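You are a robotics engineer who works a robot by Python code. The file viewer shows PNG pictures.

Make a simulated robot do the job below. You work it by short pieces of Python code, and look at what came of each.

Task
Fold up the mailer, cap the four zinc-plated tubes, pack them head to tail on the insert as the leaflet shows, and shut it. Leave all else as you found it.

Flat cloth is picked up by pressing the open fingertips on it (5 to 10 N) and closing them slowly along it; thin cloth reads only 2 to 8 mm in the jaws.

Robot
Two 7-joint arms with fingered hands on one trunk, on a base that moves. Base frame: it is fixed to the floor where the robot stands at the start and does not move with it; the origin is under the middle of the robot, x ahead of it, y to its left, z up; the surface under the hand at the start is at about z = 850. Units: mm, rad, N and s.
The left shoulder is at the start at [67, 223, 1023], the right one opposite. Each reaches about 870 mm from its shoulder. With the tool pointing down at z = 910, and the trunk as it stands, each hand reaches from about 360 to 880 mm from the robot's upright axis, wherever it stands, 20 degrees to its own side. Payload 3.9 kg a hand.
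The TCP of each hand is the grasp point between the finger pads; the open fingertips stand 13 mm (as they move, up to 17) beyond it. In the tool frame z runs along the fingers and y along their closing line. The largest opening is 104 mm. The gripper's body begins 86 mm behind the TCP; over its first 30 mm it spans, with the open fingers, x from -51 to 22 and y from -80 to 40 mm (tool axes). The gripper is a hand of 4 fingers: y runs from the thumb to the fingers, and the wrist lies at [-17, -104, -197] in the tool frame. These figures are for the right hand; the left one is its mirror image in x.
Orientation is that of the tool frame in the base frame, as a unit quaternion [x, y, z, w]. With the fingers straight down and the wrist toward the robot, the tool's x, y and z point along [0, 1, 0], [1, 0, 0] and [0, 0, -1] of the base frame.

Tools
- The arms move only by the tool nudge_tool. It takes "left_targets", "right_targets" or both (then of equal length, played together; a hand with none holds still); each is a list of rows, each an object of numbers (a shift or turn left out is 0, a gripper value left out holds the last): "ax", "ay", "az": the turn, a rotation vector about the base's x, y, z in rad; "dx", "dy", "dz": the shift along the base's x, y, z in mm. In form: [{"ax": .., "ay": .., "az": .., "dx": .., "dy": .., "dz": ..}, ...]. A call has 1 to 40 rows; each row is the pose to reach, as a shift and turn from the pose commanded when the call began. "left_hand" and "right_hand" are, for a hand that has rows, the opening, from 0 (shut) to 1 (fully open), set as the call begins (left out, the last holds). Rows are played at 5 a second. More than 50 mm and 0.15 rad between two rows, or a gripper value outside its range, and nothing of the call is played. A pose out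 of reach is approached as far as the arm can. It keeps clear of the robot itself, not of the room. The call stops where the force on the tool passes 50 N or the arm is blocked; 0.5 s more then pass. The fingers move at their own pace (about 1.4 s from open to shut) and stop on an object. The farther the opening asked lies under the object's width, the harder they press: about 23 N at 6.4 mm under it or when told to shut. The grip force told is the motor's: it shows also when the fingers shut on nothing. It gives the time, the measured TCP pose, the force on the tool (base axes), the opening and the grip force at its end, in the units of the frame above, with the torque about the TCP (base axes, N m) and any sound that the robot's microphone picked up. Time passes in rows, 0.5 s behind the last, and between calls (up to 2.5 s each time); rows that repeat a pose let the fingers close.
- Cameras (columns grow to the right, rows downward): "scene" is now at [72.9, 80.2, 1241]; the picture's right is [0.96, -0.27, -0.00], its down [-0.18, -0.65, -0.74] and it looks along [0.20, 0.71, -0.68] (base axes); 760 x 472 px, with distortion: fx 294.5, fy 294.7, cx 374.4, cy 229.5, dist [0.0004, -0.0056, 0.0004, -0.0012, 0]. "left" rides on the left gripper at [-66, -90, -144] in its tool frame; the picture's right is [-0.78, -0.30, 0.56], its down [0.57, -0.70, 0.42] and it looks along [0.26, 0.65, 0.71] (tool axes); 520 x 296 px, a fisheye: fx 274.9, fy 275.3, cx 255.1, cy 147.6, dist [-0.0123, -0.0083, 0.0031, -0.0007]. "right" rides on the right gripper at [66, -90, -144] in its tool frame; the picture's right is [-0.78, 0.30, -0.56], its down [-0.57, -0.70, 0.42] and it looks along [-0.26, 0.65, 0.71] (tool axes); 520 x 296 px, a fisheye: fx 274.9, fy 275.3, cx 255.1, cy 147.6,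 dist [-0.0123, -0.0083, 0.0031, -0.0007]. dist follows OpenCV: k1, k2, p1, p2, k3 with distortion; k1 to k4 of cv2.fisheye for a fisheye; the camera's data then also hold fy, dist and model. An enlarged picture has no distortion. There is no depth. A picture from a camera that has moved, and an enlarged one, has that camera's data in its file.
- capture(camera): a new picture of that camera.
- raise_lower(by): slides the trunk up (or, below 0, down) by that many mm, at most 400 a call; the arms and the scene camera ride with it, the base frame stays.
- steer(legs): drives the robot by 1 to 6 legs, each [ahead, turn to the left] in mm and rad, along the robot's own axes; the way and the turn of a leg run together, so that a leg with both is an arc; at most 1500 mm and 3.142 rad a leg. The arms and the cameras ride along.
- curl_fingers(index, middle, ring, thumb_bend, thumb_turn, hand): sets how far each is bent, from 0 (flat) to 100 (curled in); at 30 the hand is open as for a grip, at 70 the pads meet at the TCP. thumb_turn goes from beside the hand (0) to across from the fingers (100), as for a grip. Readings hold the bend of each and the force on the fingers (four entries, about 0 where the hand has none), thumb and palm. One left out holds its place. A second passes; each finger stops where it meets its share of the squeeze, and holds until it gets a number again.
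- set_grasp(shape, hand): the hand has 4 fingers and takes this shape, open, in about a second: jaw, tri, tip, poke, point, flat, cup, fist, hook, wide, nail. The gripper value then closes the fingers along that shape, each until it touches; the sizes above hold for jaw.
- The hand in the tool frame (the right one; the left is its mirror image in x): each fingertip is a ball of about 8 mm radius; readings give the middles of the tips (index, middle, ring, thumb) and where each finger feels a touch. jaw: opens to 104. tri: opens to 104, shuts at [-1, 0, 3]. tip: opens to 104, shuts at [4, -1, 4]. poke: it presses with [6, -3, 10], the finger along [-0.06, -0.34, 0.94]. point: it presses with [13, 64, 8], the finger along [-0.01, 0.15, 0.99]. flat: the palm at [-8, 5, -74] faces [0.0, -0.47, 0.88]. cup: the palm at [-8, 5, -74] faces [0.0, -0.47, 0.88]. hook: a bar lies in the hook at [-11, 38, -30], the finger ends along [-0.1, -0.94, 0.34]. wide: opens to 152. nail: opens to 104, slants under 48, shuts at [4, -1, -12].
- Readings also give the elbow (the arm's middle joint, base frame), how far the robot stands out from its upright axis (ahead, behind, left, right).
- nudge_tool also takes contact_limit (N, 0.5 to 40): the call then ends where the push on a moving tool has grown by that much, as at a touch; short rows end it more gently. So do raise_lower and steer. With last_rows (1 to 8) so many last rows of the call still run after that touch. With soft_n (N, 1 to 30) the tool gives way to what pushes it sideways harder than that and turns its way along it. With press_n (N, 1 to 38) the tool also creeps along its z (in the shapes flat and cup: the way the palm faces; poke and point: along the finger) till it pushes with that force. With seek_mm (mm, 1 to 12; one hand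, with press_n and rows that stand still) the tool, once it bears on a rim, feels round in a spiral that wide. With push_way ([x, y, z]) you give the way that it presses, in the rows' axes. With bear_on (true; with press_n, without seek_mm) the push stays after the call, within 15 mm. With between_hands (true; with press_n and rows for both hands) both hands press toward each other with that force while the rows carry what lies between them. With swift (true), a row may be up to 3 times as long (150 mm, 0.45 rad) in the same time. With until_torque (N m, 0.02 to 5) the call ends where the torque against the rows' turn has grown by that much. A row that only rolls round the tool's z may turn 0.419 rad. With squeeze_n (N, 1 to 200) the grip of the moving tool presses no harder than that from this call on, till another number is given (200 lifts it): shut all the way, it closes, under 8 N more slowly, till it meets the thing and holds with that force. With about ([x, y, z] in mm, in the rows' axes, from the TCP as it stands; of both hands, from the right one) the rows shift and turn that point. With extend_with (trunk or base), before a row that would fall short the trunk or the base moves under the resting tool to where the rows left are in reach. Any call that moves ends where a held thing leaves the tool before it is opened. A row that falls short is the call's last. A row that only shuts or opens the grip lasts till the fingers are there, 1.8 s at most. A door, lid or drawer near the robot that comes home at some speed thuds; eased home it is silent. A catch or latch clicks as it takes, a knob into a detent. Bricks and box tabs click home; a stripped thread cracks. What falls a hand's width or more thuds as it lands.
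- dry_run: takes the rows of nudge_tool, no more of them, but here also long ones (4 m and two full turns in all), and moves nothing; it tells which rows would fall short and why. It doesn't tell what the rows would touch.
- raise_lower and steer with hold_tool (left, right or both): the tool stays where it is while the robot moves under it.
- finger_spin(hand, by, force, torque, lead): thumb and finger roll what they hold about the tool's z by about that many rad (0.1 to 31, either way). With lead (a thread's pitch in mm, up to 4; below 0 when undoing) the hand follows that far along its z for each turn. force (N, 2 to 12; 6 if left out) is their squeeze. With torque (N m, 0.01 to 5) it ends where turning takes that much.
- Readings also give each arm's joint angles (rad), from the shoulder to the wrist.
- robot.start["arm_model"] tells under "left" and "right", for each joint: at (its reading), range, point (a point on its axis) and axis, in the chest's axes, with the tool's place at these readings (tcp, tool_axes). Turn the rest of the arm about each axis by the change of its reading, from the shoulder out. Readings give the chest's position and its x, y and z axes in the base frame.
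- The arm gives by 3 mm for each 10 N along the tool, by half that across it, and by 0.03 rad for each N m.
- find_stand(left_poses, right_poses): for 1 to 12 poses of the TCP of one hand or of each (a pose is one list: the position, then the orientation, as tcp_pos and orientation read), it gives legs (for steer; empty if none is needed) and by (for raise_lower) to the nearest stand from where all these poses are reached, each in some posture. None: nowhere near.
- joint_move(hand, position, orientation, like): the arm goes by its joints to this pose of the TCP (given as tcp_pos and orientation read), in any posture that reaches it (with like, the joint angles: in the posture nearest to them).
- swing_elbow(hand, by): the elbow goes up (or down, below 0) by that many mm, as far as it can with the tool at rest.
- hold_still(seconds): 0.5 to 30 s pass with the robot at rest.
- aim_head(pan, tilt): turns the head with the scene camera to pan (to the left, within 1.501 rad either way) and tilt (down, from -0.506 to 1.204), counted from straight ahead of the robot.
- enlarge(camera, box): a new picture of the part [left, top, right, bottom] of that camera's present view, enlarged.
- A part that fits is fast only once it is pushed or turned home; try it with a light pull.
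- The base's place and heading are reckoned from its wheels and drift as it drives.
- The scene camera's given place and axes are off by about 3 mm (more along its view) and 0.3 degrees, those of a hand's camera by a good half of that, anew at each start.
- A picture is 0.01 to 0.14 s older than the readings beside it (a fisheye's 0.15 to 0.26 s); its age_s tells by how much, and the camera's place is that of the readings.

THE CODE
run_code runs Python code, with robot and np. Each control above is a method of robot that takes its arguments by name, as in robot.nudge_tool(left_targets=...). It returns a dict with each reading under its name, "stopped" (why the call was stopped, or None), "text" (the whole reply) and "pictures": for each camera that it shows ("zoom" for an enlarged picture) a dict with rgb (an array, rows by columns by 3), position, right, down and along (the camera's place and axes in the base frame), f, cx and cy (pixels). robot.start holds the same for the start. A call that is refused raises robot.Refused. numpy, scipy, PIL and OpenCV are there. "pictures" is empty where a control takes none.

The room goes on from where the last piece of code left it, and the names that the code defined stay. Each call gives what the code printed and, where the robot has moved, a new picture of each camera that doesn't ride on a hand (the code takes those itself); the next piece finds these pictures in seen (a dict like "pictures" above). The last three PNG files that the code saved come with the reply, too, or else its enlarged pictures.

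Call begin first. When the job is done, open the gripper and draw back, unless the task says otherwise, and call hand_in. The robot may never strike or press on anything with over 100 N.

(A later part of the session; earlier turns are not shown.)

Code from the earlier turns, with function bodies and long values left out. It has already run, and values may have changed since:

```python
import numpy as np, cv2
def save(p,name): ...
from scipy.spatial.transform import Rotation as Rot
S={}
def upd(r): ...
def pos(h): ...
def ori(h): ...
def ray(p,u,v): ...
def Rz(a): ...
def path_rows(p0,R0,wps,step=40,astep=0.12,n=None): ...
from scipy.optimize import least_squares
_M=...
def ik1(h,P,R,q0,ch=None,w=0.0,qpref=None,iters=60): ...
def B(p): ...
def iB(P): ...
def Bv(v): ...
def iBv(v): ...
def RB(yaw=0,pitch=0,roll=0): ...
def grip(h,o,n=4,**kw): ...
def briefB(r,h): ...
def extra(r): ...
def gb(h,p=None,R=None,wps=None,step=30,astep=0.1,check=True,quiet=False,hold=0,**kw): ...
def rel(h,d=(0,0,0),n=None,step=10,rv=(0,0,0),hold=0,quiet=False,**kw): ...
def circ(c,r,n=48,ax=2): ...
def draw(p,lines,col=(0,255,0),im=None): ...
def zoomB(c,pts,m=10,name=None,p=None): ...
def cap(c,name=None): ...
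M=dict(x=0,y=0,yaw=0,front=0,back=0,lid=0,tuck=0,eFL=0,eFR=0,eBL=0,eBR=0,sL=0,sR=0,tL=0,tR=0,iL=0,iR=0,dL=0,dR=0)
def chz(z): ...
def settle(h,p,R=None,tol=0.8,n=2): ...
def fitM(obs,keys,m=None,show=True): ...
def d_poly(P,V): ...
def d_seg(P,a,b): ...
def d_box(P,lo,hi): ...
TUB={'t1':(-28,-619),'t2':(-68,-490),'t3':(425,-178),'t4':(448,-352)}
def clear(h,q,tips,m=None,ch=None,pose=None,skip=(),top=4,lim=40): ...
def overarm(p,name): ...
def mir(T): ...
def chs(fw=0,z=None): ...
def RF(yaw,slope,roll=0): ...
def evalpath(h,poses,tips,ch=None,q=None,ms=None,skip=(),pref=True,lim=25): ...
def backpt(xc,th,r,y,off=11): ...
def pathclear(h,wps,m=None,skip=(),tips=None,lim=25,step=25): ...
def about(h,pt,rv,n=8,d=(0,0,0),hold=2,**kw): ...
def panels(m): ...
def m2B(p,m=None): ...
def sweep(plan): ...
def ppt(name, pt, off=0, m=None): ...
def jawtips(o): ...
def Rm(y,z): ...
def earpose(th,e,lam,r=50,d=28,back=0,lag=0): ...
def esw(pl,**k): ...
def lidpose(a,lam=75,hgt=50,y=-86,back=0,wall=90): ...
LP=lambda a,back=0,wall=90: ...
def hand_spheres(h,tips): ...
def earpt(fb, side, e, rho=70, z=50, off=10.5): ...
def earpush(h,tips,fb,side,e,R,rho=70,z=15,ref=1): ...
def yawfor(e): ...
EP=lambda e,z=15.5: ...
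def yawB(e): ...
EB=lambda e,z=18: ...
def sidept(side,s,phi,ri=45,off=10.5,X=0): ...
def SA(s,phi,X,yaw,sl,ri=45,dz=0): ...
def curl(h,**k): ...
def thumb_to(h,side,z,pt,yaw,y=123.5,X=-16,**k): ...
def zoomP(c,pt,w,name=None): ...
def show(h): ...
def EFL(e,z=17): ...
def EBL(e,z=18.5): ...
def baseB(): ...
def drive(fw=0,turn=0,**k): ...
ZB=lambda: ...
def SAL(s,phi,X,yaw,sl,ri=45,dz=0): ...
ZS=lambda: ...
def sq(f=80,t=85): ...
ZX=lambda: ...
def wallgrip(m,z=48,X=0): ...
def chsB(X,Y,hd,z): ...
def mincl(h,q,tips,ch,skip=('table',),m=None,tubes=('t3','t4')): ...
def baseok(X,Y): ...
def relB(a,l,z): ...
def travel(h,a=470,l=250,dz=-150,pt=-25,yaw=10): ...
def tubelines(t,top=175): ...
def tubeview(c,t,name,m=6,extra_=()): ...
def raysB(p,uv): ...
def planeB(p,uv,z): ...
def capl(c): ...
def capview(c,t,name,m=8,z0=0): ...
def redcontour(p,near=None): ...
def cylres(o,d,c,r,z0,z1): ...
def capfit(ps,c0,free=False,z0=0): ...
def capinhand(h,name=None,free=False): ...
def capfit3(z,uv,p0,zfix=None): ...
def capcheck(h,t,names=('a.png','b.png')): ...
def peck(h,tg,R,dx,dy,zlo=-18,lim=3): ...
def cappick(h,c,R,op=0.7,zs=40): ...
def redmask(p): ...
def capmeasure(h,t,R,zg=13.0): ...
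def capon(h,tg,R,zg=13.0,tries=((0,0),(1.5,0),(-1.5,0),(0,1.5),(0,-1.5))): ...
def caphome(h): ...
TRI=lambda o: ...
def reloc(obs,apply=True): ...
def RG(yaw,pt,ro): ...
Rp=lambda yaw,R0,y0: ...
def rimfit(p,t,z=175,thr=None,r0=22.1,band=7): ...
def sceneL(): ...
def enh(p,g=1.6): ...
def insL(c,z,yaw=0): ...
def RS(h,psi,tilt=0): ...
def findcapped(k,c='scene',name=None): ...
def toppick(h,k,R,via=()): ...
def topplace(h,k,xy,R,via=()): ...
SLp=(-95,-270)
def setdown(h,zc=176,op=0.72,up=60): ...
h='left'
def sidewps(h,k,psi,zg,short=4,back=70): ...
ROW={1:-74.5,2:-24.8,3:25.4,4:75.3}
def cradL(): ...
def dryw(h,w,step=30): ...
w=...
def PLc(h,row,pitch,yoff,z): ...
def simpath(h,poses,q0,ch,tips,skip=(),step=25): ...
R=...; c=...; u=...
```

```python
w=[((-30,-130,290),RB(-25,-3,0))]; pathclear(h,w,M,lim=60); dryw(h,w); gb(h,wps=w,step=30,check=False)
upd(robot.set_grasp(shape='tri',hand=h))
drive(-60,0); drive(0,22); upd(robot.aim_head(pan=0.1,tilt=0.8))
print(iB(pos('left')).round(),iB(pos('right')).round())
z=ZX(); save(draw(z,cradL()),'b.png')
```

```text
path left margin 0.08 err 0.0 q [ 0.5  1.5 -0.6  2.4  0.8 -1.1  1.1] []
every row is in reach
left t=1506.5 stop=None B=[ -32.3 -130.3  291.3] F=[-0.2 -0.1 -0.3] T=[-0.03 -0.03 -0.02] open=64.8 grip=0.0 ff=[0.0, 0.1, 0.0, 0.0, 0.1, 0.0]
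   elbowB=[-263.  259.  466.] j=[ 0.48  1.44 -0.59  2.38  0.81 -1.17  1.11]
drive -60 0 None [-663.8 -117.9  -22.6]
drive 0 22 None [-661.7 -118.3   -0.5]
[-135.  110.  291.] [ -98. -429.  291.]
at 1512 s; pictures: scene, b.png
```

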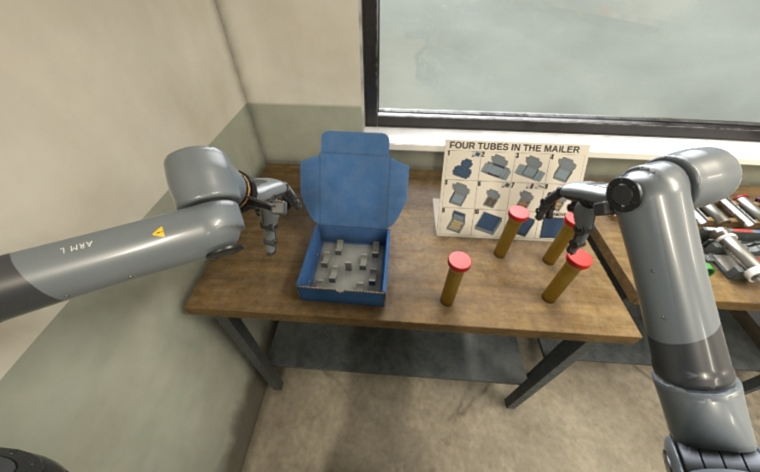

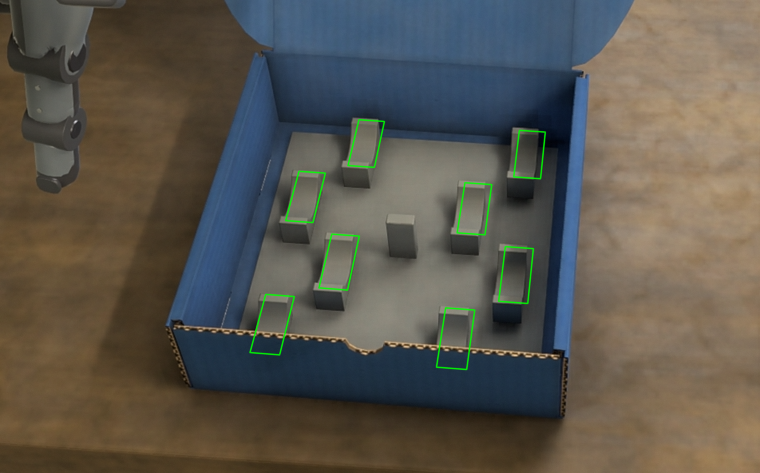

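```python
print(iB(S['left_elbow']).round(),S['stands out'],baseB(),clear('left',S['left_joint angles'],S['left_fingertips'],lim=80))
upd(robot.aim_head(pan=1.2,tilt=0.6)); p=cap('scene','a.png')
r=upd(robot.swing_elbow(hand='left',by=-190)); briefB(r,'left'); print(S['stands out']); upd(robot.aim_head(pan=0.1,tilt=0.8))
```

```text
[-496.  378.  468.] [643.0, 239.0, 568.0, 452.0] [-661.7 -118.3   -0.5] [(-19, 'wallL', 'elbow')]
left t=1515.7 stop=None B=[-135.3  109.3  291.2] F=[ 0.2 -1.3  0.1] T=[-0.   -0.01 -0.02] open=101.5 grip=0.0 ff=[0.0, 0.0, 0.1, 0.0, 0.0, 0.1]
   elbowB=[-492.  272.  276.] j=[ 0.24  0.65 -0.19  2.31  0.46 -1.66  0.58]
[643.0, 239.0, 463.0, 453.0]
at 1517 s; pictures: scene, a.png
```

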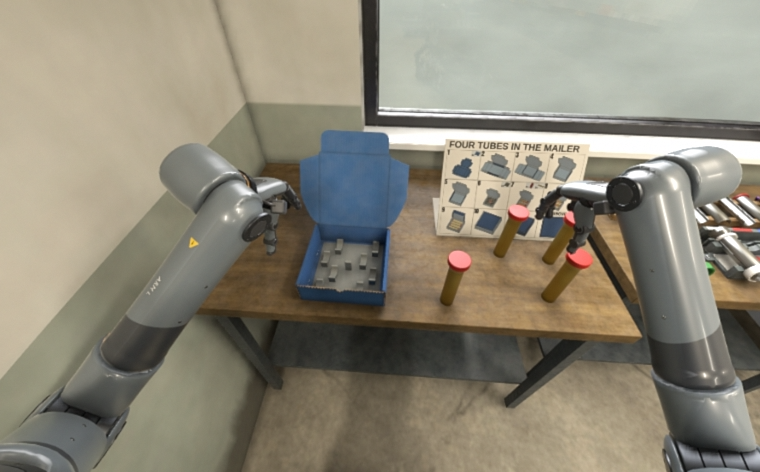

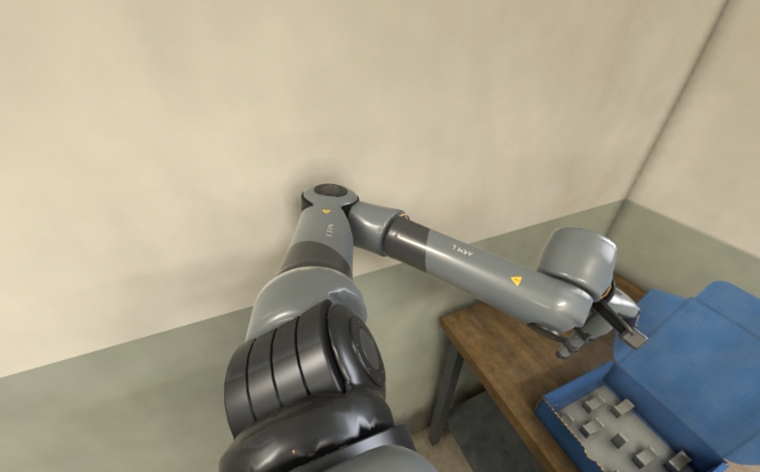

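```python
reloc([(m2B((-111,114,69)),z,166,325),(m2B((111,-114,69)),z,589,76),(m2B((-111,-114,69)),z,569,356),(m2B((-111,-114,0)),z,566,417),(m2B((111,114,69)),z,254,54),
 (m2B((96.5,-81,25)),z,540,129),(m2B((95,49,25)),z,353,118),(m2B((4,81,25)),z,280,222),(m2B((-45,50,25)),z,314,290),(m2B((-45,-81,25)),z,519,302)])
findcapped('t3'); h='left'; RT=RB(-42,0,0)
gb('right',(-40,-560,300),RB(10,0,0),step=30,quiet=True)
c=np.array([*TUB['t3'],174.]); w=[((-80,-100,280),RT),(c+[0,0,75],RT),(c,RT)]; pathclear(h,w,M,lim=60,skip=('t3',)); ok=dryw(h,w)
if ok:
    toppick(h,'t3',RT,via=[w[0]])
    w=[((-96,-250,275),RT),((-90,0,275),RB(-25,0,0)),((-90,200,275),RB(-10,0,0))]; topplace(h,'t3',(-90,205),RB(-10,0,0),via=w)
```

```text
reloc [-661.7 -118.3   -0.5] -> [-662.6 -119.9   -0.7] res [[-1.5, -2.3], [2.1, 0.6], [-1.1, -0.5], [-2.5, -0.9], [0.9, -1.5], [-1.4, 1.0], [-1.9, -0.1], [1.4, 1.2], [2.7, 3.0], [1.4, -0.5]]
t3 [ -96.5 -267.6] (array([ -96.5 , -268.01]), 0.12)
  path left margin 0.23 err 0.0 q [ 0.8  0.1 -0.9  1.5  0.4 -1.2  0.4] []
every row is in reach
  path left margin 0.23 err 0.0 q [ 0.8  0.1 -0.9  1.5  0.4 -1.2  0.4] []
left settled [ -96.3 -267.6  214.3]
left settled [ -97.2 -268.8  173.2]
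left t=1531.1 stop=None B=[ -95.3 -268.9  191.4] F=[-0.7 -0.4 -2.8] T=[ 0.   -0.03 -0.01] open=43.0 grip=14.2 ff=[6.8, 7.0, 0.0, 0.1, 13.7, 0.0]
   elbowB=[-349.  100.  317.] j=[ 0.86  0.2  -0.95  1.56  0.53 -1.23  0.51]
[[-9.3, 27.6, 4.3], [11.1, 27.3, 4.0], [30.1, -5.5, -63.5], [0.4, -33.1, 2.9]]
  path left margin 0.39 err 0.0 q [ 0.1  0.9 -0.2  2.   0.7 -1.2  0.3] [(34, 'wallL', 'elbow')]
down [-90.9 206.7 175. ] [ 0.2  1.  -2.1] True
at 1547 s; pictures: scene, 1440_zoom.png
```

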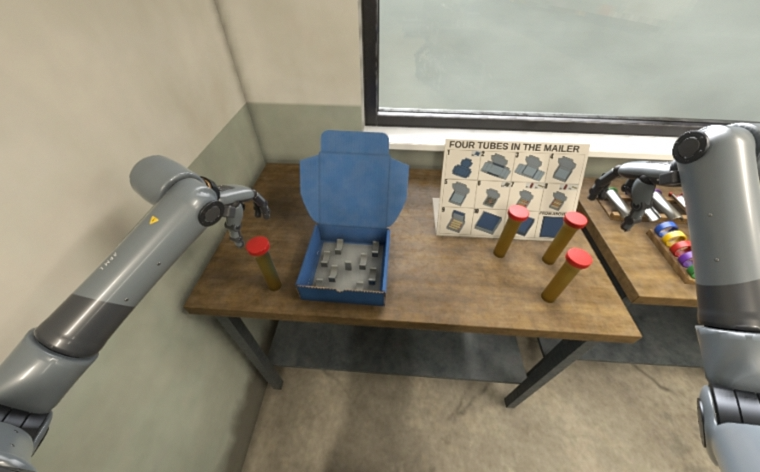

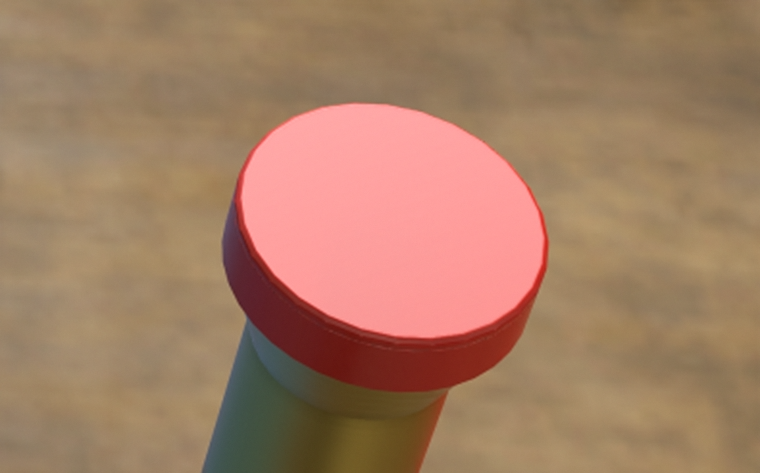

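```python
findcapped('t3'); upd(robot.set_grasp(shape='jaw',hand=h)); grip(h,0.62,n=1)
r=upd(robot.swing_elbow(hand=h,by=-50)); briefB(r,h)
for psi in(-20,-28,-35):
    R,c,u=sidewps(h,'t3',psi,108); Rh=Rot.from_rotvec(0.5*(R*ori(h).inv()).as_rotvec())*ori(h)
    w=[((-120,190,255),Rh),(c-u*65+[0,0,120],R),(c-u*60+[0,0,10],R),(c-u*42,R),(c,R)]; pathclear(h,w,M,lim=70,tips=mir(jawtips(64))); dryw(h,w)
```

```text
t3 [-90.9 206.7] (array([-90.66, 208.42]), 0.08)
left t=1550.2 stop=None B=[-89.9 204.5 233.8] F=[-0.1 -0.3  0.3] T=[-0.03 -0.04  0.  ] open=65.2 grip=0.0 ff=[0.0, 0.0, 0.0, 0.1, 0.0, 0.0]
   elbowB=[-502.  262.  266.] j=[ 0.2   0.61  0.02  2.01  0.62 -1.47  0.14]
  path left margin 0.02 err 0.001 q [-0.3 -0.   0.1  1.7  1.   0.2  0.6] [(8, 't3', 'index_t'), (51, 'sL', 'thumb_t'), (51, 'tL', 'thumb_t'), (56, 'eFL', 'thumb_t'), (56, 'front', 'thumb_t'), (56, 'iL', 'thumb_t')]
left hand would fall short: row 20, 21, 22 (row 20: the arm would meet the robot's body; short by 5.0 mm and 0.087 rad; another posture of the arm reaches the last pose; with extend_with the robot looks for a place from which the rows are in reach)
  path left margin 0.08 err 0.0 q [-0.2 -0.2  0.4  1.7  1.7 -0.4 -0.2] [(8, 't3', 'index_t'), (53, 'sL', 'thumb_t'), (53, 'tL', 'thumb_t'), (57, 'front', 'thumb_t'), (58, 'eFL', 'thumb_t'), (58, 'iL', 'thumb_t')]
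every row is in reach
  path left margin 0.15 err 0.0 q [-0.1 -0.2  0.6  1.7  1.5 -0.6 -0.1] [(8, 't3', 'index_t'), (55, 'sL', 'thumb_t'), (55, 'tL', 'thumb_t'), (59, 'front', 'thumb_t'), (60, 'eFL', 'thumb_t'), (60, 'table', 'palm')]
every row is in reach
at 1550 s; pictures: scene, 1457_zoom.png
```

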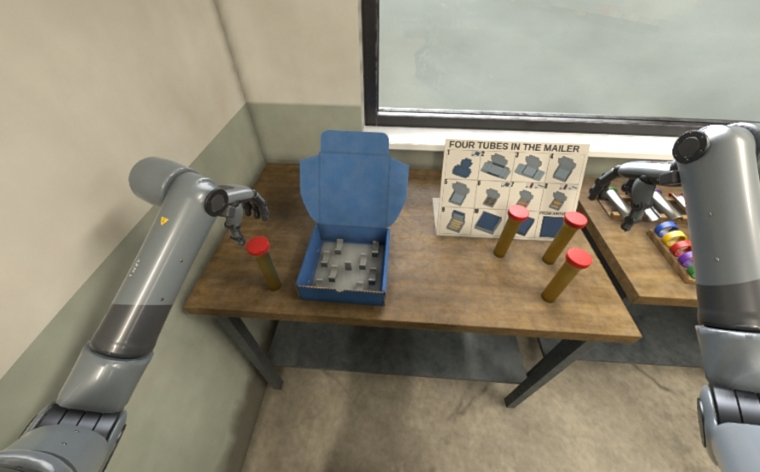

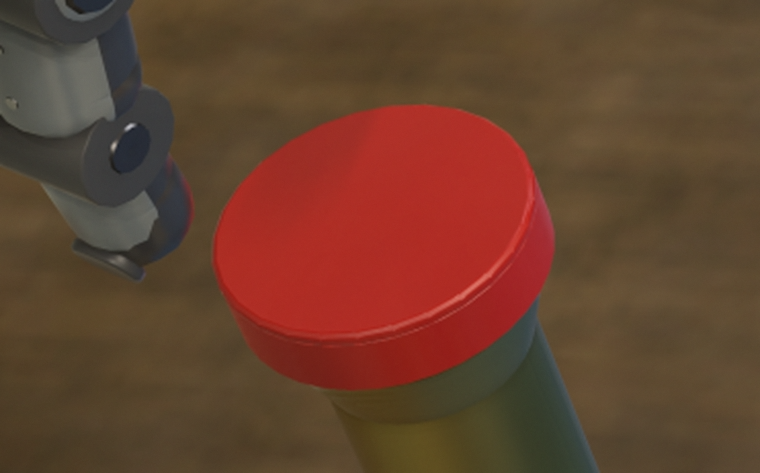

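```python
R,c,u=sidewps(h,'t3',-38,108,short=3); Rh=Rot.from_rotvec(0.5*(R*ori(h).inv()).as_rotvec())*ori(h)
w=[((-120,190,255),Rh),(c-u*65+[0,0,120],R),(c-u*60+[0,0,10],R),(c-u*42,R)]; pathclear(h,w+[(c,R)],M,lim=70,tips=mir(jawtips(64)))
if dryw(h,w+[(c,R)]):
    gb(h,wps=w,step=25,check=False,hold=2); settle(h,*w[-1])
def tubeL(t,zs=(0,50,100,140)): return [circ((*t,zz),17.5) for zz in zs]+[circ((*t,177),26),circ((*t,163),26)]
z=zoomB('left',np.vstack(tubeL(TUB['t3'])),5); save(draw(z,tubeL(TUB['t3'])),'a.png')
z=zoomB('scene',np.vstack(tubeL(TUB['t3'])),15); save(draw(z,tubeL(TUB['t3'])),'b.png')
```

```text
path left margin 0.19 err 0.0 q [-0.1 -0.2  0.6  1.7  1.5 -0.7 -0.1] [(8, 't3', 'index_t'), (56, 'sL', 'thumb_t'), (56, 'tL', 'thumb_t'), (60, 'front', 'thumb_t'), (60, 'table', 'palm'), (61, 'eFL', 'thumb_t')]
every row is in reach
left t=1556.0 stop=None B=[-131.9  238.1  109.8] F=[-0.3 -0.3  0.1] T=[0.03 0.03 0.  ] open=65.2 grip=0.1 ff=[0.1, 0.0, 0.1, 0.1, 0.1, 0.1]
   elbowB=[-661.  163.  212.] j=[-0.32  0.17  0.32  1.71  2.04 -0.41 -0.22]
left settled [-129.6  236.6  108.1]
at 1557 s; pictures: scene, a.png, b.png
```

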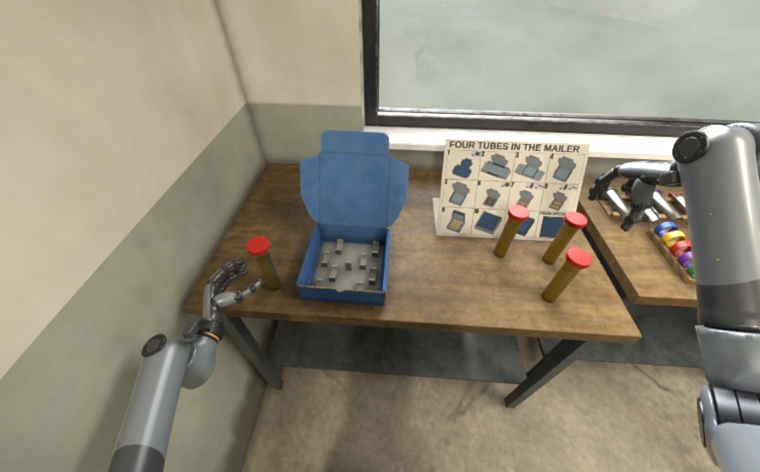

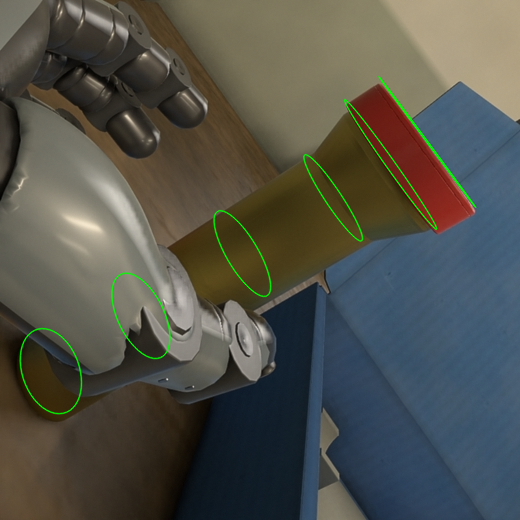

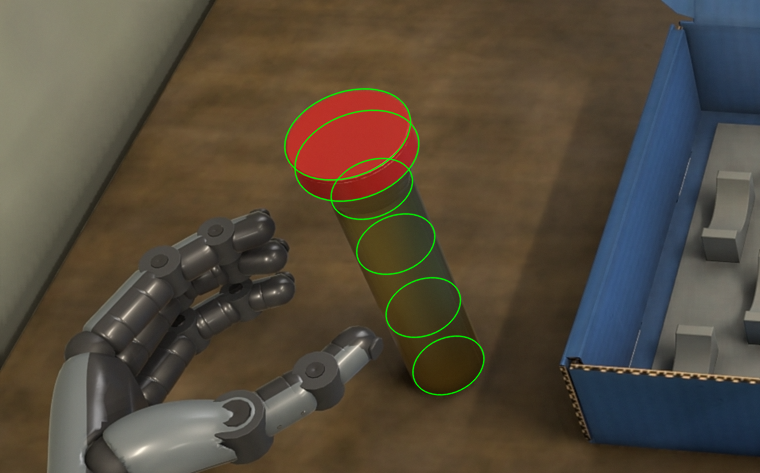

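```python
def sidegrab(h,c,R,u):
    r=gb(h,c,R,step=6,contact_limit=2.5,hold=1,check=False,quiet=True); assert not r['stopped']; settle(h,c,R,tol=0.8)
    grip(h,0.45,n=3); r=grip(h,0,n=8,squeeze_n=6); print(S[h+'_fingertips'],S[h+'_finger forces'],S[h+'_opening'])
    r=grip(h,0,n=4,squeeze_n=18); briefB(r,h); print(S[h+'_fingertips'])
    P0,R0=pos(h),ori(h); r=rel(h,(0,0,25),step=5,hold=3); return P0,R0
P0,R0=sidegrab(h,c,R,u); dz=pos(h)[2]-P0[2]
L=[l+[0,0,dz] for l in tubeL(TUB['t3'])]
z=zoomB('left',np.vstack(L),5); save(draw(z,L),'a.png'); z=zoomB('scene',np.vstack(L),15); save(draw(z,L),'b.png')
```

```text
left settled [-95.2 213.2 108.9]
[[-9.4, 21.7, 4.6], [11.8, 21.7, 4.1], [31.2, 20.3, 0.5], [-0.3, -25.7, 2.9]] [2.4, 1.6, 1.5, 0.1, 5.7, 0.0] 32.1
left t=1565.3 stop=None B=[-95.  212.9 108.9] F=[-0.7  0.1 -0.9] T=[-0.   -0.02 -0.02] open=28.7 grip=18.3 ff=[9.4, 6.0, 2.0, 0.1, 17.9, 0.0]
   elbowB=[-635.  163.  209.] j=[-0.23  0.18  0.26  1.65  2.06 -0.34 -0.27]
[[-9.0, 21.3, 4.2], [11.8, 21.7, 4.1], [31.2, 20.3, 0.5], [0.2, -24.9, 3.7]]
left t=1567.0 stop=None B=[-94.2 213.3 132.3] F=[-0.4  0.1 -3.2] T=[-0.01  0.01 -0.02] open=28.3 grip=17.9 ff=[9.3, 6.0, 2.5, 0.0, 17.9, 0.0]
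   elbowB=[-646.  184.  216.] j=[-0.27  0.26  0.19  1.75  2.04 -0.22 -0.16]
at 1567 s; pictures: scene, a.png, b.png
```

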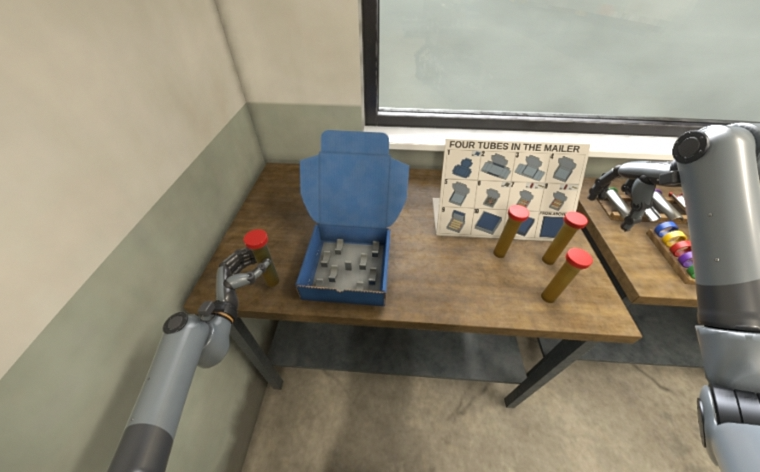

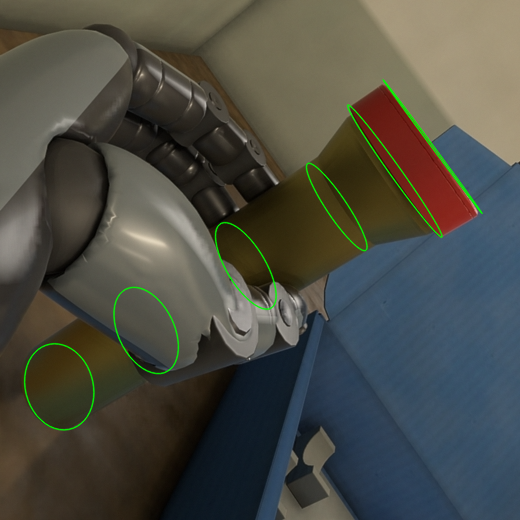

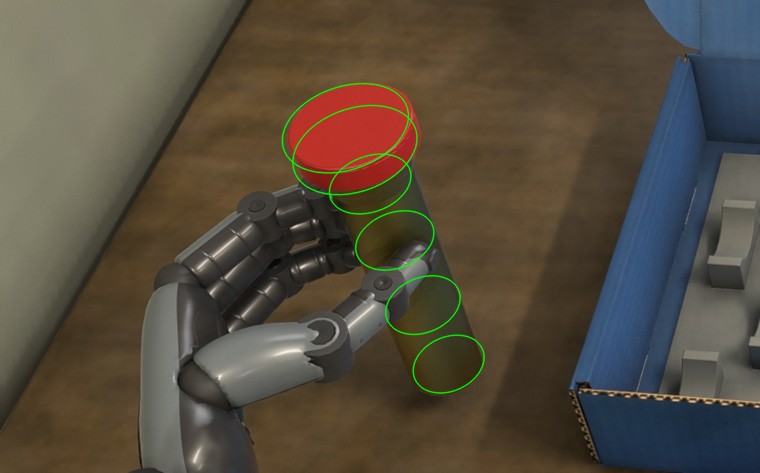

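```python
HT={}
HT[h]=dict(tail=R0.inv().apply(B((*TUB['t3'],0))-P0),top=R0.inv().apply(B((*TUB['t3'],177))-P0)); HT[h]['tail'][1]=HT[h]['top'][1]=-1.7; print(HT[h]); TUB.pop('t3')
def heldL(h,P=None,R=None,H=None):
    P=iB(pos(h)) if P is None else P; R=ori(h) if R is None else R; H=H or HT[h]; a=P+iBv(R.apply(H['tail'])); b=P+iBv(R.apply(H['top'])); return tube3L(a,b)
def tube3L(a,b):
    d=(b-a)/np.linalg.norm(b-a); e1=np.cross(d,[0.3,0.2,1]); e1/=np.linalg.norm(e1); e2=np.cross(d,e1); t=np.linspace(0,2*np.pi,49)[:,None]
    return [a+d*s+r*(np.cos(t)*e1+np.sin(t)*e2) for s,r in[(0,17.5),(70,17.5),(140,17.5),(163,26),(177,26)]]
Rq=RB(0,18,0); R1=RS(h,-50)
w=[((-85,185,200),R1),((-85,110,215),Rot.from_rotvec(0.5*(Rq*R1.inv()).as_rotvec())*R1),(m2B((ROW[1],-18,130)),Rq)]; pathclear(h,w,M,lim=70)
if dryw(h,w,25):
    gb(h,wps=w,step=22,astep=0.08,check=False,hold=3)
L=heldL(h); z1=zoomB('left',np.vstack(L),5); save(draw(z1,L+cradL()),'a.png'); z2=zoomB('scene',np.vstack(L+cradL()),8); save(draw(z2,L),'b.png')
```

```text
{'tail': array([108.922,  -1.7  ,   5.812]), 'top': array([-68.077,  -1.7  ,   6.412])}
  path left margin 0.02 err 0.525 q [ 2.2  0.1 -2.5  1.8  2.8 -0.1  0.7] [(-27, 'wallL', 'elbow'), (44, 'sR', 'ring_t'), (44, 'tR', 'ring_t'), (45, 'front', 'ring_t'), (45, 'iR', 'ring_t'), (47, 'eFR', 'ring_t')]
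every row is in reach
left t=1573.8 stop=None B=[-94.7  -9.9 130.1] F=[ 0.4  0.1 -2.5] T=[-0.04 -0.01  0.01] open=26.5 grip=18.3 ff=[10.8, 4.9, 1.2, 0.0, 16.4, 0.0]
   elbowB=[-408.  223.  294.] j=[ 0.57  0.56 -0.72  1.75  0.55 -1.54  0.88]
at 1574 s; pictures: scene, a.png, b.png
```

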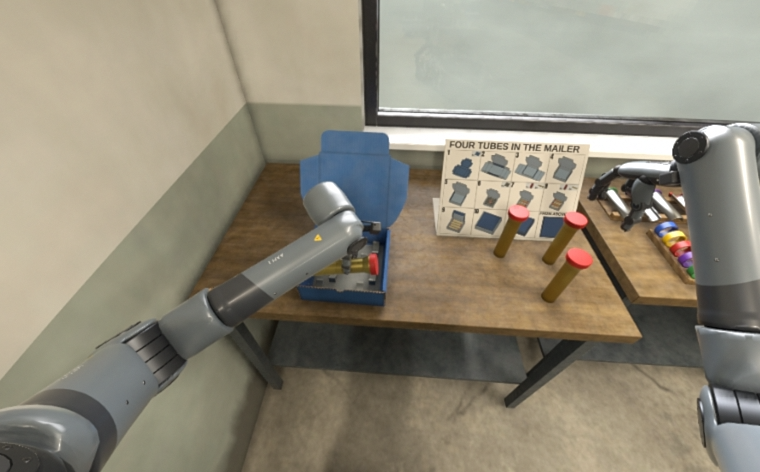

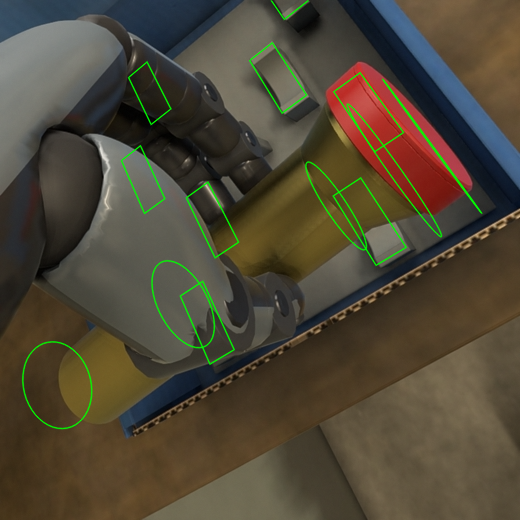

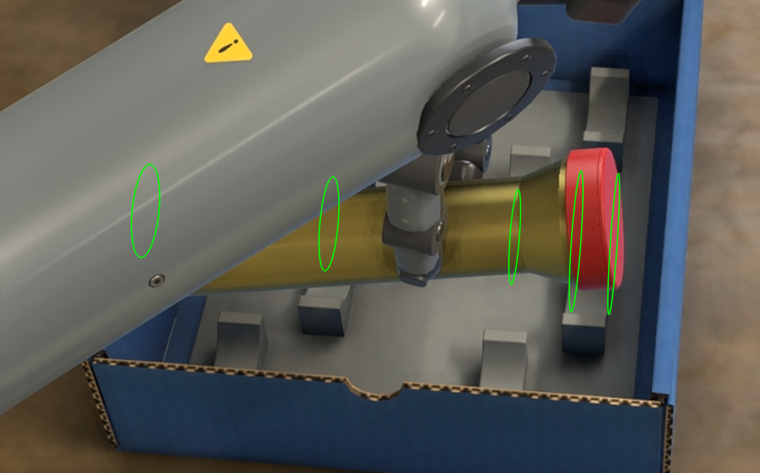

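```python
def fittube(edges,ends,a0,b0):
    E=[(*ray(p,u,v),r) for p,u,v,r in edges]; E=[(iB(o),iBv(d),r) for o,d,r in E]
    N=[(*ray(p,u,v),s,r) for p,u,v,s,r in ends]; N=[(iB(o),iBv(d),s,r) for o,d,s,r in N]
    def ab(x):
        d=(b0-a0)/177+[x[3],0,x[4]]; d/=np.linalg.norm(d); m=(a0+b0)/2+x[:3]; return m-88.5*d,d
    def f(x):
        a,d=ab(x); out=[]
        for o,v,r in E: n=np.cross(v,d); n/=np.linalg.norm(n); out.append(abs((a-o)@n)-r)
        for o,v,s,r in N:
            ts=np.linspace(0,2*np.pi,180)[:,None]; e1=np.cross(d,[0,0,1]); e1/=np.linalg.norm(e1); e2=np.cross(d,e1); C=a+d*s+r*(np.cos(ts)*e1+np.sin(ts)*e2)-o
            out.append(np.linalg.norm(np.cross(C,v),axis=1).min())
        return np.r_[out,x[:3]*0.01]
    s=least_squares(f,np.zeros(5),diff_step=None,x_scale=[1,1,1,.01,.01]); a,d=ab(s.x); print('res',s.fun[:-3].round(1)); return a,a+177*d
P=iB(pos(h)); a0=P+iBv(ori(h).apply(HT[h]['tail']))+[0,0,-16]; b0=P+iBv(ori(h).apply(HT[h]['top']))+[0,0,6]
a,b=fittube([(z2,230,289,17.5),(z2,300,285,17.5),(z2,500,274,17.5),(z2,450,180,17.5),(z2,510,177,17.5),(z1,240,208,17.5),(z1,300,163,17.5),(z1,120,418,17.5),(z1,310,281,17.5),(z1,358,246,17.5),(z1,85,338,17.5)],[(z2,566,220,163,26),(z1,372,160,163,26),(z1,327,90,163,26)],a0,b0)
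print(a.round(1),b.round(1),np.degrees(np.arcsin((b-a)[2]/177)),np.degrees(np.arctan2((b-a)[0],-(b-a)[1])))
HT[h]=dict(tail=ori(h).inv().apply(Bv(a-P)),top=ori(h).inv().apply(Bv(b-P))); print(HT[h],S[h+'_fingertips'])
save(draw(z1,tube3L(a,b)),'a.png'); save(draw(z2,tube3L(a,b)),'b.png')
```

```text
res [ 0.1  0.1  0.3  0.5  0.2 -0.2 -1.8 -0.  -0.1 -0.2  0.3  1.1  1.1  2.1]
[-104.3   96.1  110.8] [-95.  -79.  135.3] 7.957516785159727 3.039804283461028
{'tail': array([106.08 ,  -3.583,  20.882]), 'top': array([-69.062,  -1.602,  -4.621])} [[-9.6, 22.4, 3.6], [11.8, 21.7, 4.1], [30.7, 20.1, 0.5], [0.3, -23.5, 3.2]]
at 1574 s; pictures: a.png, b.png
```

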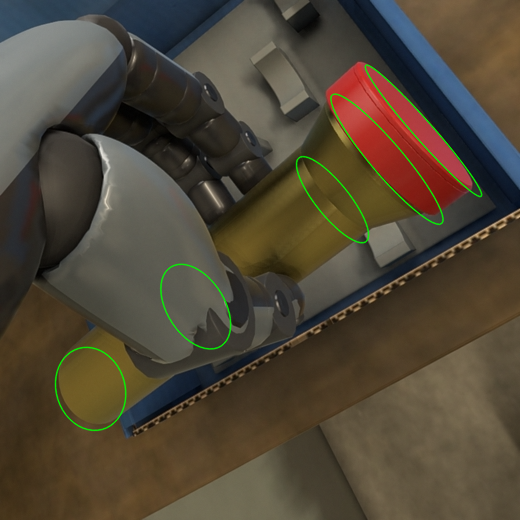

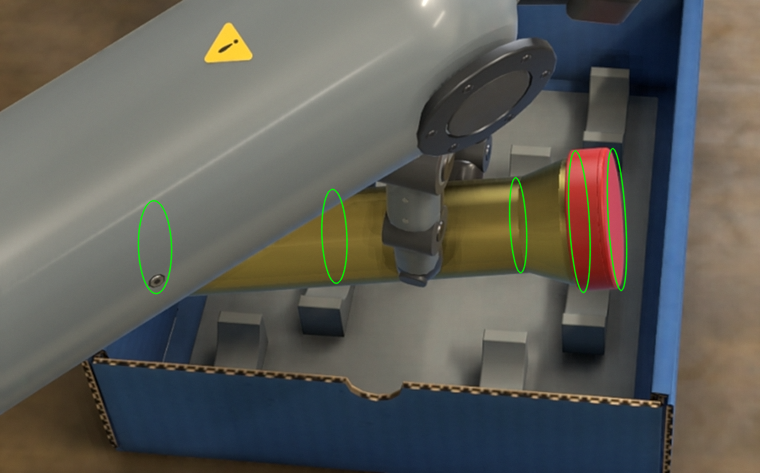

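```python
def posefor(h,row,zc,tilt=2,R0=None,yoff=0,xoff=0):
    R0=ori(h) if R0 is None else R0; H=HT[h]; s=-1 if row%2 else 1
    d0=R0.apply(H['top']-H['tail']); d1=Bv(Rz(M['yaw']).apply([0,s*np.cos(np.radians(tilt)),np.sin(np.radians(tilt))]))
    ax=np.cross(d0/177,d1); R=Rot.from_rotvec(ax/np.linalg.norm(ax)*np.arcsin(min(1,np.linalg.norm(ax))))*R0
    return m2B((ROW[row]+xoff,yoff,zc))-iBv(R.apply((H['top']+H['tail'])/2)),R
p,R=posefor(h,1,96); print(p.round(1)); gb(h,p,R,step=6,astep=0.04,hold=2,check=False); settle(h,p,R)
L=heldL(h); z1=zoomB('left',np.vstack(L),5); save(draw(z1,L+cradL()),'a.png'); z2=zoomB('scene',np.vstack(L+cradL()),8); save(draw(z2,L),'b.png')
print(clear(h,S[h+'_joint angles'],S[h+'_fingertips'],M,pose=(B(posefor(h,1,31)[0]),R),lim=20))
```

```text
[-90.6  -9.3 101.1]
left t=1575.4 stop=None B=[-89.7  -8.6 102. ] F=[-0.4  0.7 -3.6] T=[-0.06  0.02  0.03] open=26.5 grip=17.9 ff=[10.8, 5.0, 1.1, 0.0, 16.6, 0.0]
   elbowB=[-401.  207.  294.] j=[ 0.6   0.53 -0.82  1.66  0.48 -1.52  0.85]
left settled [-88.9  -8.9 102.5]
[(4, 'front', 'thumb_t'), (13, 'floor', 'index_t'), (16, 'table', 'index_t')]
at 1577 s; pictures: scene, a.png, b.png
```

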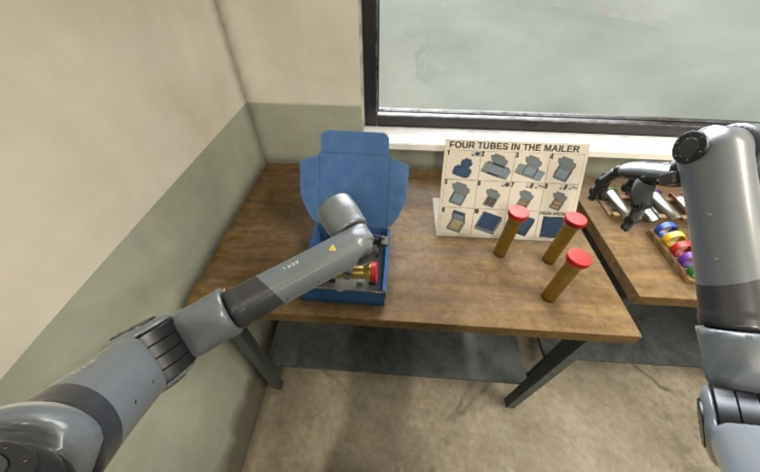

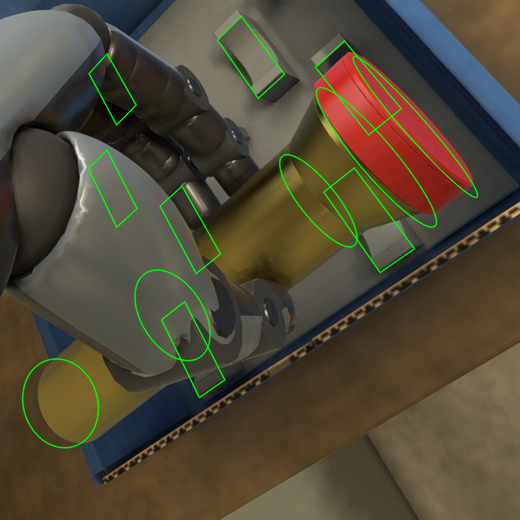

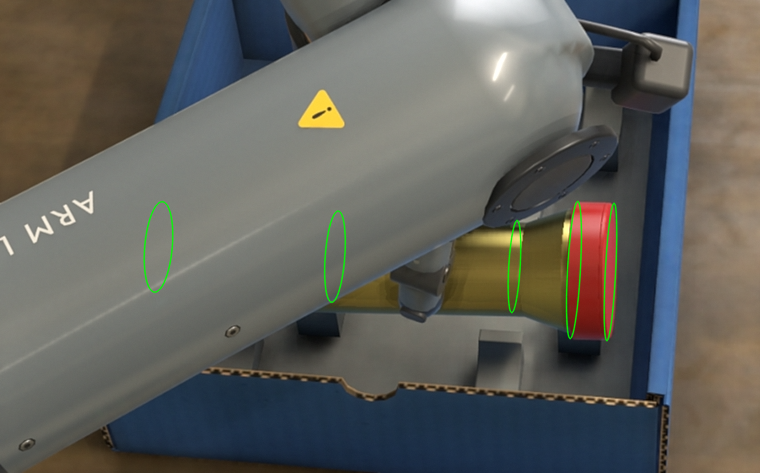

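```python
p,R=posefor(h,1,24,R0=R); r=gb(h,p+[0.5,0,0],R,step=4,contact_limit=5.5,check=False); print(S[h+'_touch'] if h+'_touch' in S else '',S[h+'_fingertips'])
L=heldL(h); z1=zoomB('left',np.vstack(L),8); save(draw(z1,cradL()),'a.png'); z2=ZX(); save(z2,'b.png')
```

```text
left t=1580.6 stop=stopped in row 17 (left hand): the force on the tool changed by as much as was asked; the commanded pose now lies on the row's line, as far along as the tool got B=[-90.  -10.4  44.2] F=[-0.5  0.6 -2. ] T=[-0.   -0.06  0.02] open=26.0 grip=17.8 ff=[10.2, 5.6, 1.0, 0.1, 16.0, 0.1]
   elbowB=[-407.  204.  281.] j=[ 0.57  0.5  -0.88  1.53  0.44 -1.37  0.86]
  >> stopped in row 17 (left hand): the force on the tool changed by as much as was asked; the commanded pose now lies on the row's line, as far along as the tool got
[[-9.2, 17.0, 6.9], [11.2, 14.7, 5.0], [29.6, 13.0, 3.3], [0.3, -19.1, 4.2]] [[-8.8, 21.4, 4.5], [11.8, 20.3, 3.7], [31.0, 18.7, 0.3], [0.3, -25.1, 3.1]]
at 1581 s; pictures: scene, a.png, b.png
```

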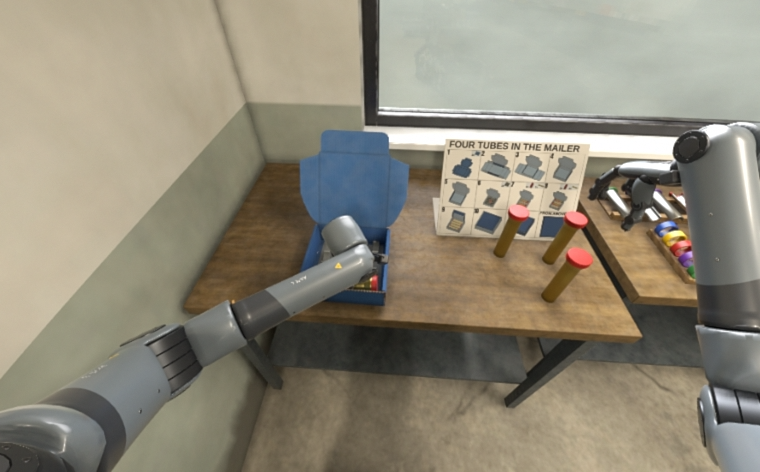

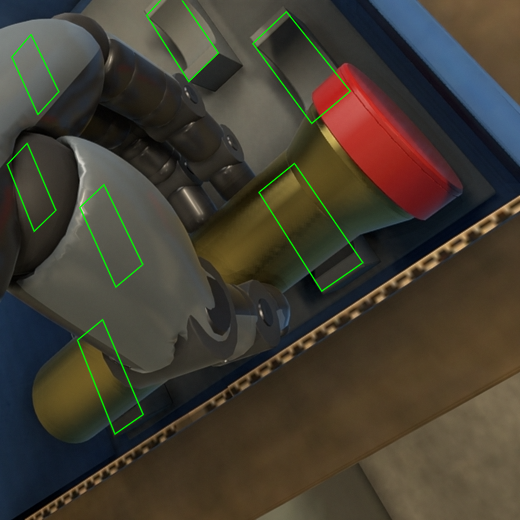

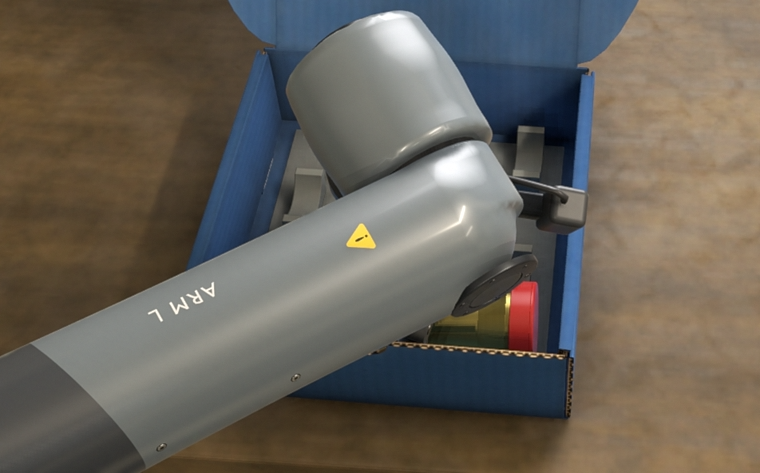

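```python
grip(h,0,n=1,squeeze_n=10)
for i in range(6):
    r=rel(h,(0,0,-2),n=2,hold=2,quiet=True); F=iBv(S[h+'_ft_force']); print(iB(pos(h)).round(1),F.round(1),iBv(S[h+'_torque']).round(2),S[h+'_finger forces'],S[h+'_opening'])
    if F[2]>1.2 or abs(F[0])>4: break
L=heldL(h); z1=zoomB('left',np.vstack(L),8); save(draw(z1,tube3L(m2B((ROW[1],88.5,31)),m2B((ROW[1],-88.5,31)))),'a.png')
```

```text
[-89.5  -9.7  43.2] [ 0.2 -0.2  1.6] [-0.   -0.06  0.05] [7.6, 3.0, 0.4, 0.0, 10.4, 0.0] 28.7
at 1582 s; pictures: scene, a.png
```

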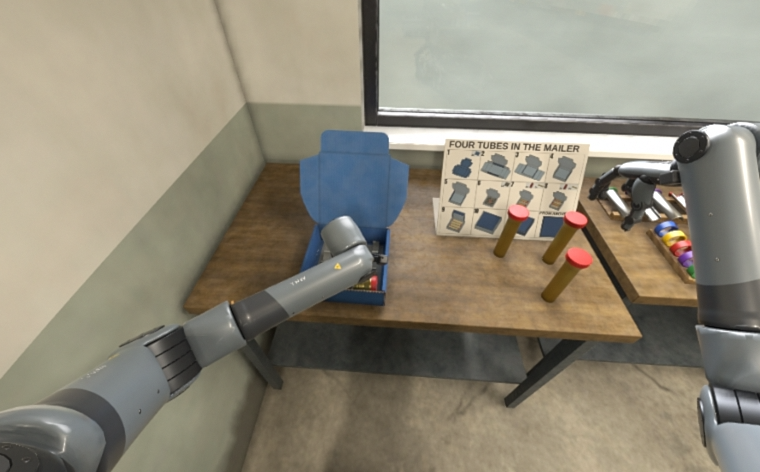

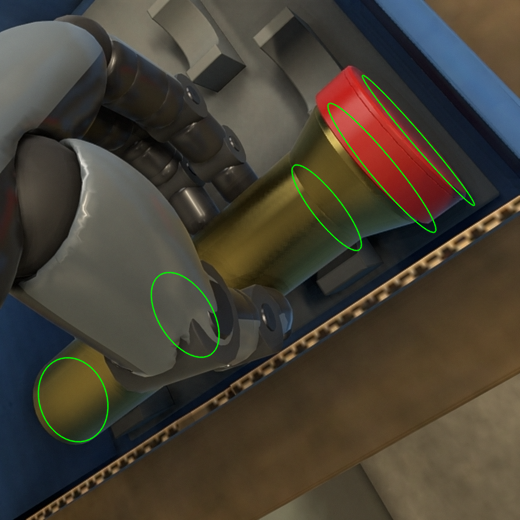

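```python
r=rel(h,(-2,0,-2),n=3,hold=1,contact_limit=4)
r=grip(h,0.42,n=5); extra(r); briefB(r,h)
zt=-iBv(ori(h).apply([0,0,1])); r=rel(h,zt*20+[2,0,0],step=4,contact_limit=4); r=rel(h,(0,0,70),step=15,quiet=True)
gb(h,(-70,190,230),RB(-10,0,0),step=30,quiet=True)
def seatL(rows): return sum([tube3L(m2B((ROW[k],88.5*(1 if k%2 else -1),31)),m2B((ROW[k],-88.5*(1 if k%2 else -1),31))) for k in rows],[])
z2=ZX(); save(draw(z2,seatL([1])),'b.png'); z1=zoomB('left',np.vstack(cradL()),15); save(draw(z1,seatL([1])),'a.png')
```

```text
left t=1583.1 stop=None B=[-89.9  -9.6  42.9] F=[-0.2 -0.2  3.8] T=[ 0.01 -0.11  0.06] open=28.8 grip=10.1 ff=[9.5, 3.0, 0.8, 0.0, 10.8, 0.0]
   elbowB=[-408.  205.  281.] j=[ 0.57  0.5  -0.88  1.53  0.43 -1.36  0.86]
left t=1586.0 stop=None B=[-89.3  -9.7  43.7] F=[ 1.7 -0.2  1. ] T=[-0.01  0.1  -0.03] open=44.6 grip=0.0 ff=[0.0, 0.1, 0.1, 0.0, 1.6, 0.1]
   elbowB=[-408.  202.  282.] j=[ 0.57  0.5  -0.88  1.53  0.43 -1.37  0.86]
left t=1587.5 stop=None B=[-83.3 -10.1  59.9] F=[-0.  -0.1 -0.3] T=[-0.01 -0.02  0.01] open=43.9 grip=0.0 ff=[0.1, 0.1, 0.1, 0.0, 0.0, 0.0]
   elbowB=[-401.  201.  287.] j=[ 0.59  0.5  -0.86  1.55  0.45 -1.4   0.85]
at 1591 s; pictures: scene, b.png, a.png
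```

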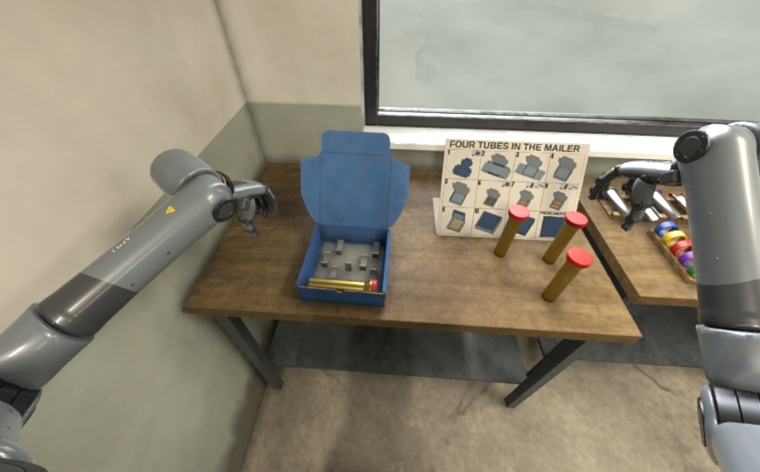

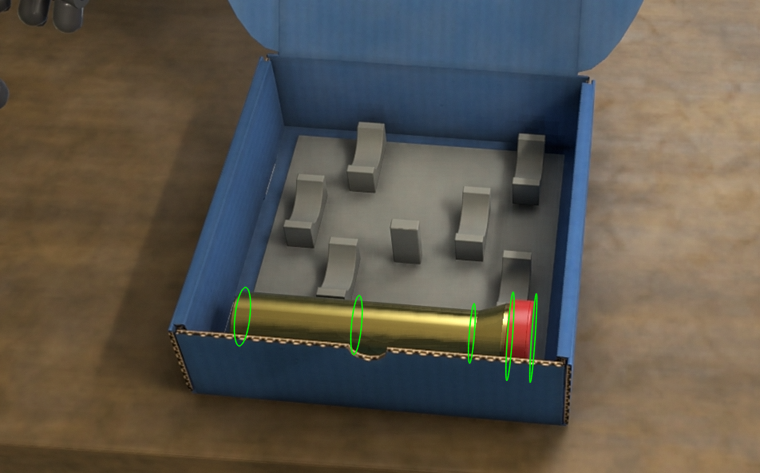

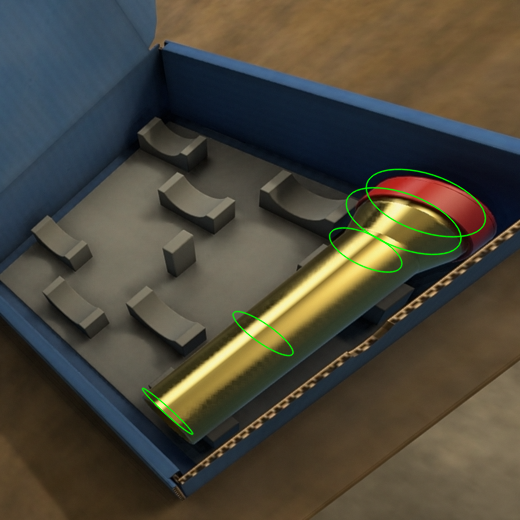

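```python
fitM([(z2,'sL',1,170,329),(z2,'sR',1,574,362),(z2,'sR',0,569,425),(z2,'sL',2,259,58),(z2,'sR',2,594,81),(z2,'front',3,368,356)],['x','y','yaw'])
save(draw(z2,cradL()),'b.png')
h='right'; findcapped('t4'); RT=RB(20,0,0); toppick(h,'t4',RT); topplace(h,'t4',SLp,RT,via=[((20,-380,200),RT)])
gb('right',(-40,-540,300),RB(10,0,0),step=30,quiet=True)
h='left'; upd(robot.set_grasp(shape='tri',hand=h)); findcapped('t4'); RT=RB(-42,0,0); print(np.round(S['left_joint angles'],2))
c=np.array([*TUB['t4'],174.]); w=[((-80,-100,280),RT),(c+[0,0,75],RT),(c,RT)]; pathclear(h,w,M,lim=60,skip=('t4',)); ok=dryw(h,w)
```

```text
{'x': -23.1, 'y': 10.1, 'yaw': -0.3} res [ 1.1  2.8 -3.5  1.3 -1.2  0.3  2.3 -1.6 -1.5 -3.2  2.9 -0. ]
t4 [  81.7 -444.2] (array([  82.12, -444.29]), 0.12)
  path right margin 0.5 err 0.001 q [ 0.8  0.5 -0.2  1.   0.7 -1.1 -0.3] []
right settled [  81.4 -443.7  213.5]
right settled [  81.5 -444.1  174.1]
right t=1601.0 stop=None B=[  84.  -446.2  192.4] F=[-0.  -0.6 -2.6] T=[-0.01  0.    0.  ] open=43.6 grip=13.2 ff=[6.8, 6.6, 0.0, 0.0, 13.4, 0.1]
   elbowB=[-356. -450.  348.] j=[ 0.82  0.52 -0.16  1.01  0.75 -1.18 -0.28]
[[8.7, 29.0, 4.0], [-11.3, 28.3, 4.5], [-29.3, -4.7, -64.4], [0.1, -33.9, 2.5]]
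  path right margin 0.52 err 0.0 q [ 0.3  0.4 -0.3  2.   0.4 -1.5  0.2] []
down [ -96.  -267.3  177. ] [ 0.3 -0.1 -0.5] True
down [ -95.9 -267.4  177. ] [ 0.6  0.3 -1.3] True
down [ -96.  -269.3  175.5] [ 0.7  0.6 -1.1] True
t4 [ -96.  -269.3] (array([ -93.9 , -270.91]), 0.12)
[ 0.28  1.   -0.26  1.98  0.82 -1.22  0.42]
  path left margin 0.47 err 0.0 q [ 0.9  0.2 -1.   1.5  0.5 -1.2  0.6] [(30, 'wallL', 'elbow')]
every row is in reach
at 1620 s; pictures: scene, b.png
```

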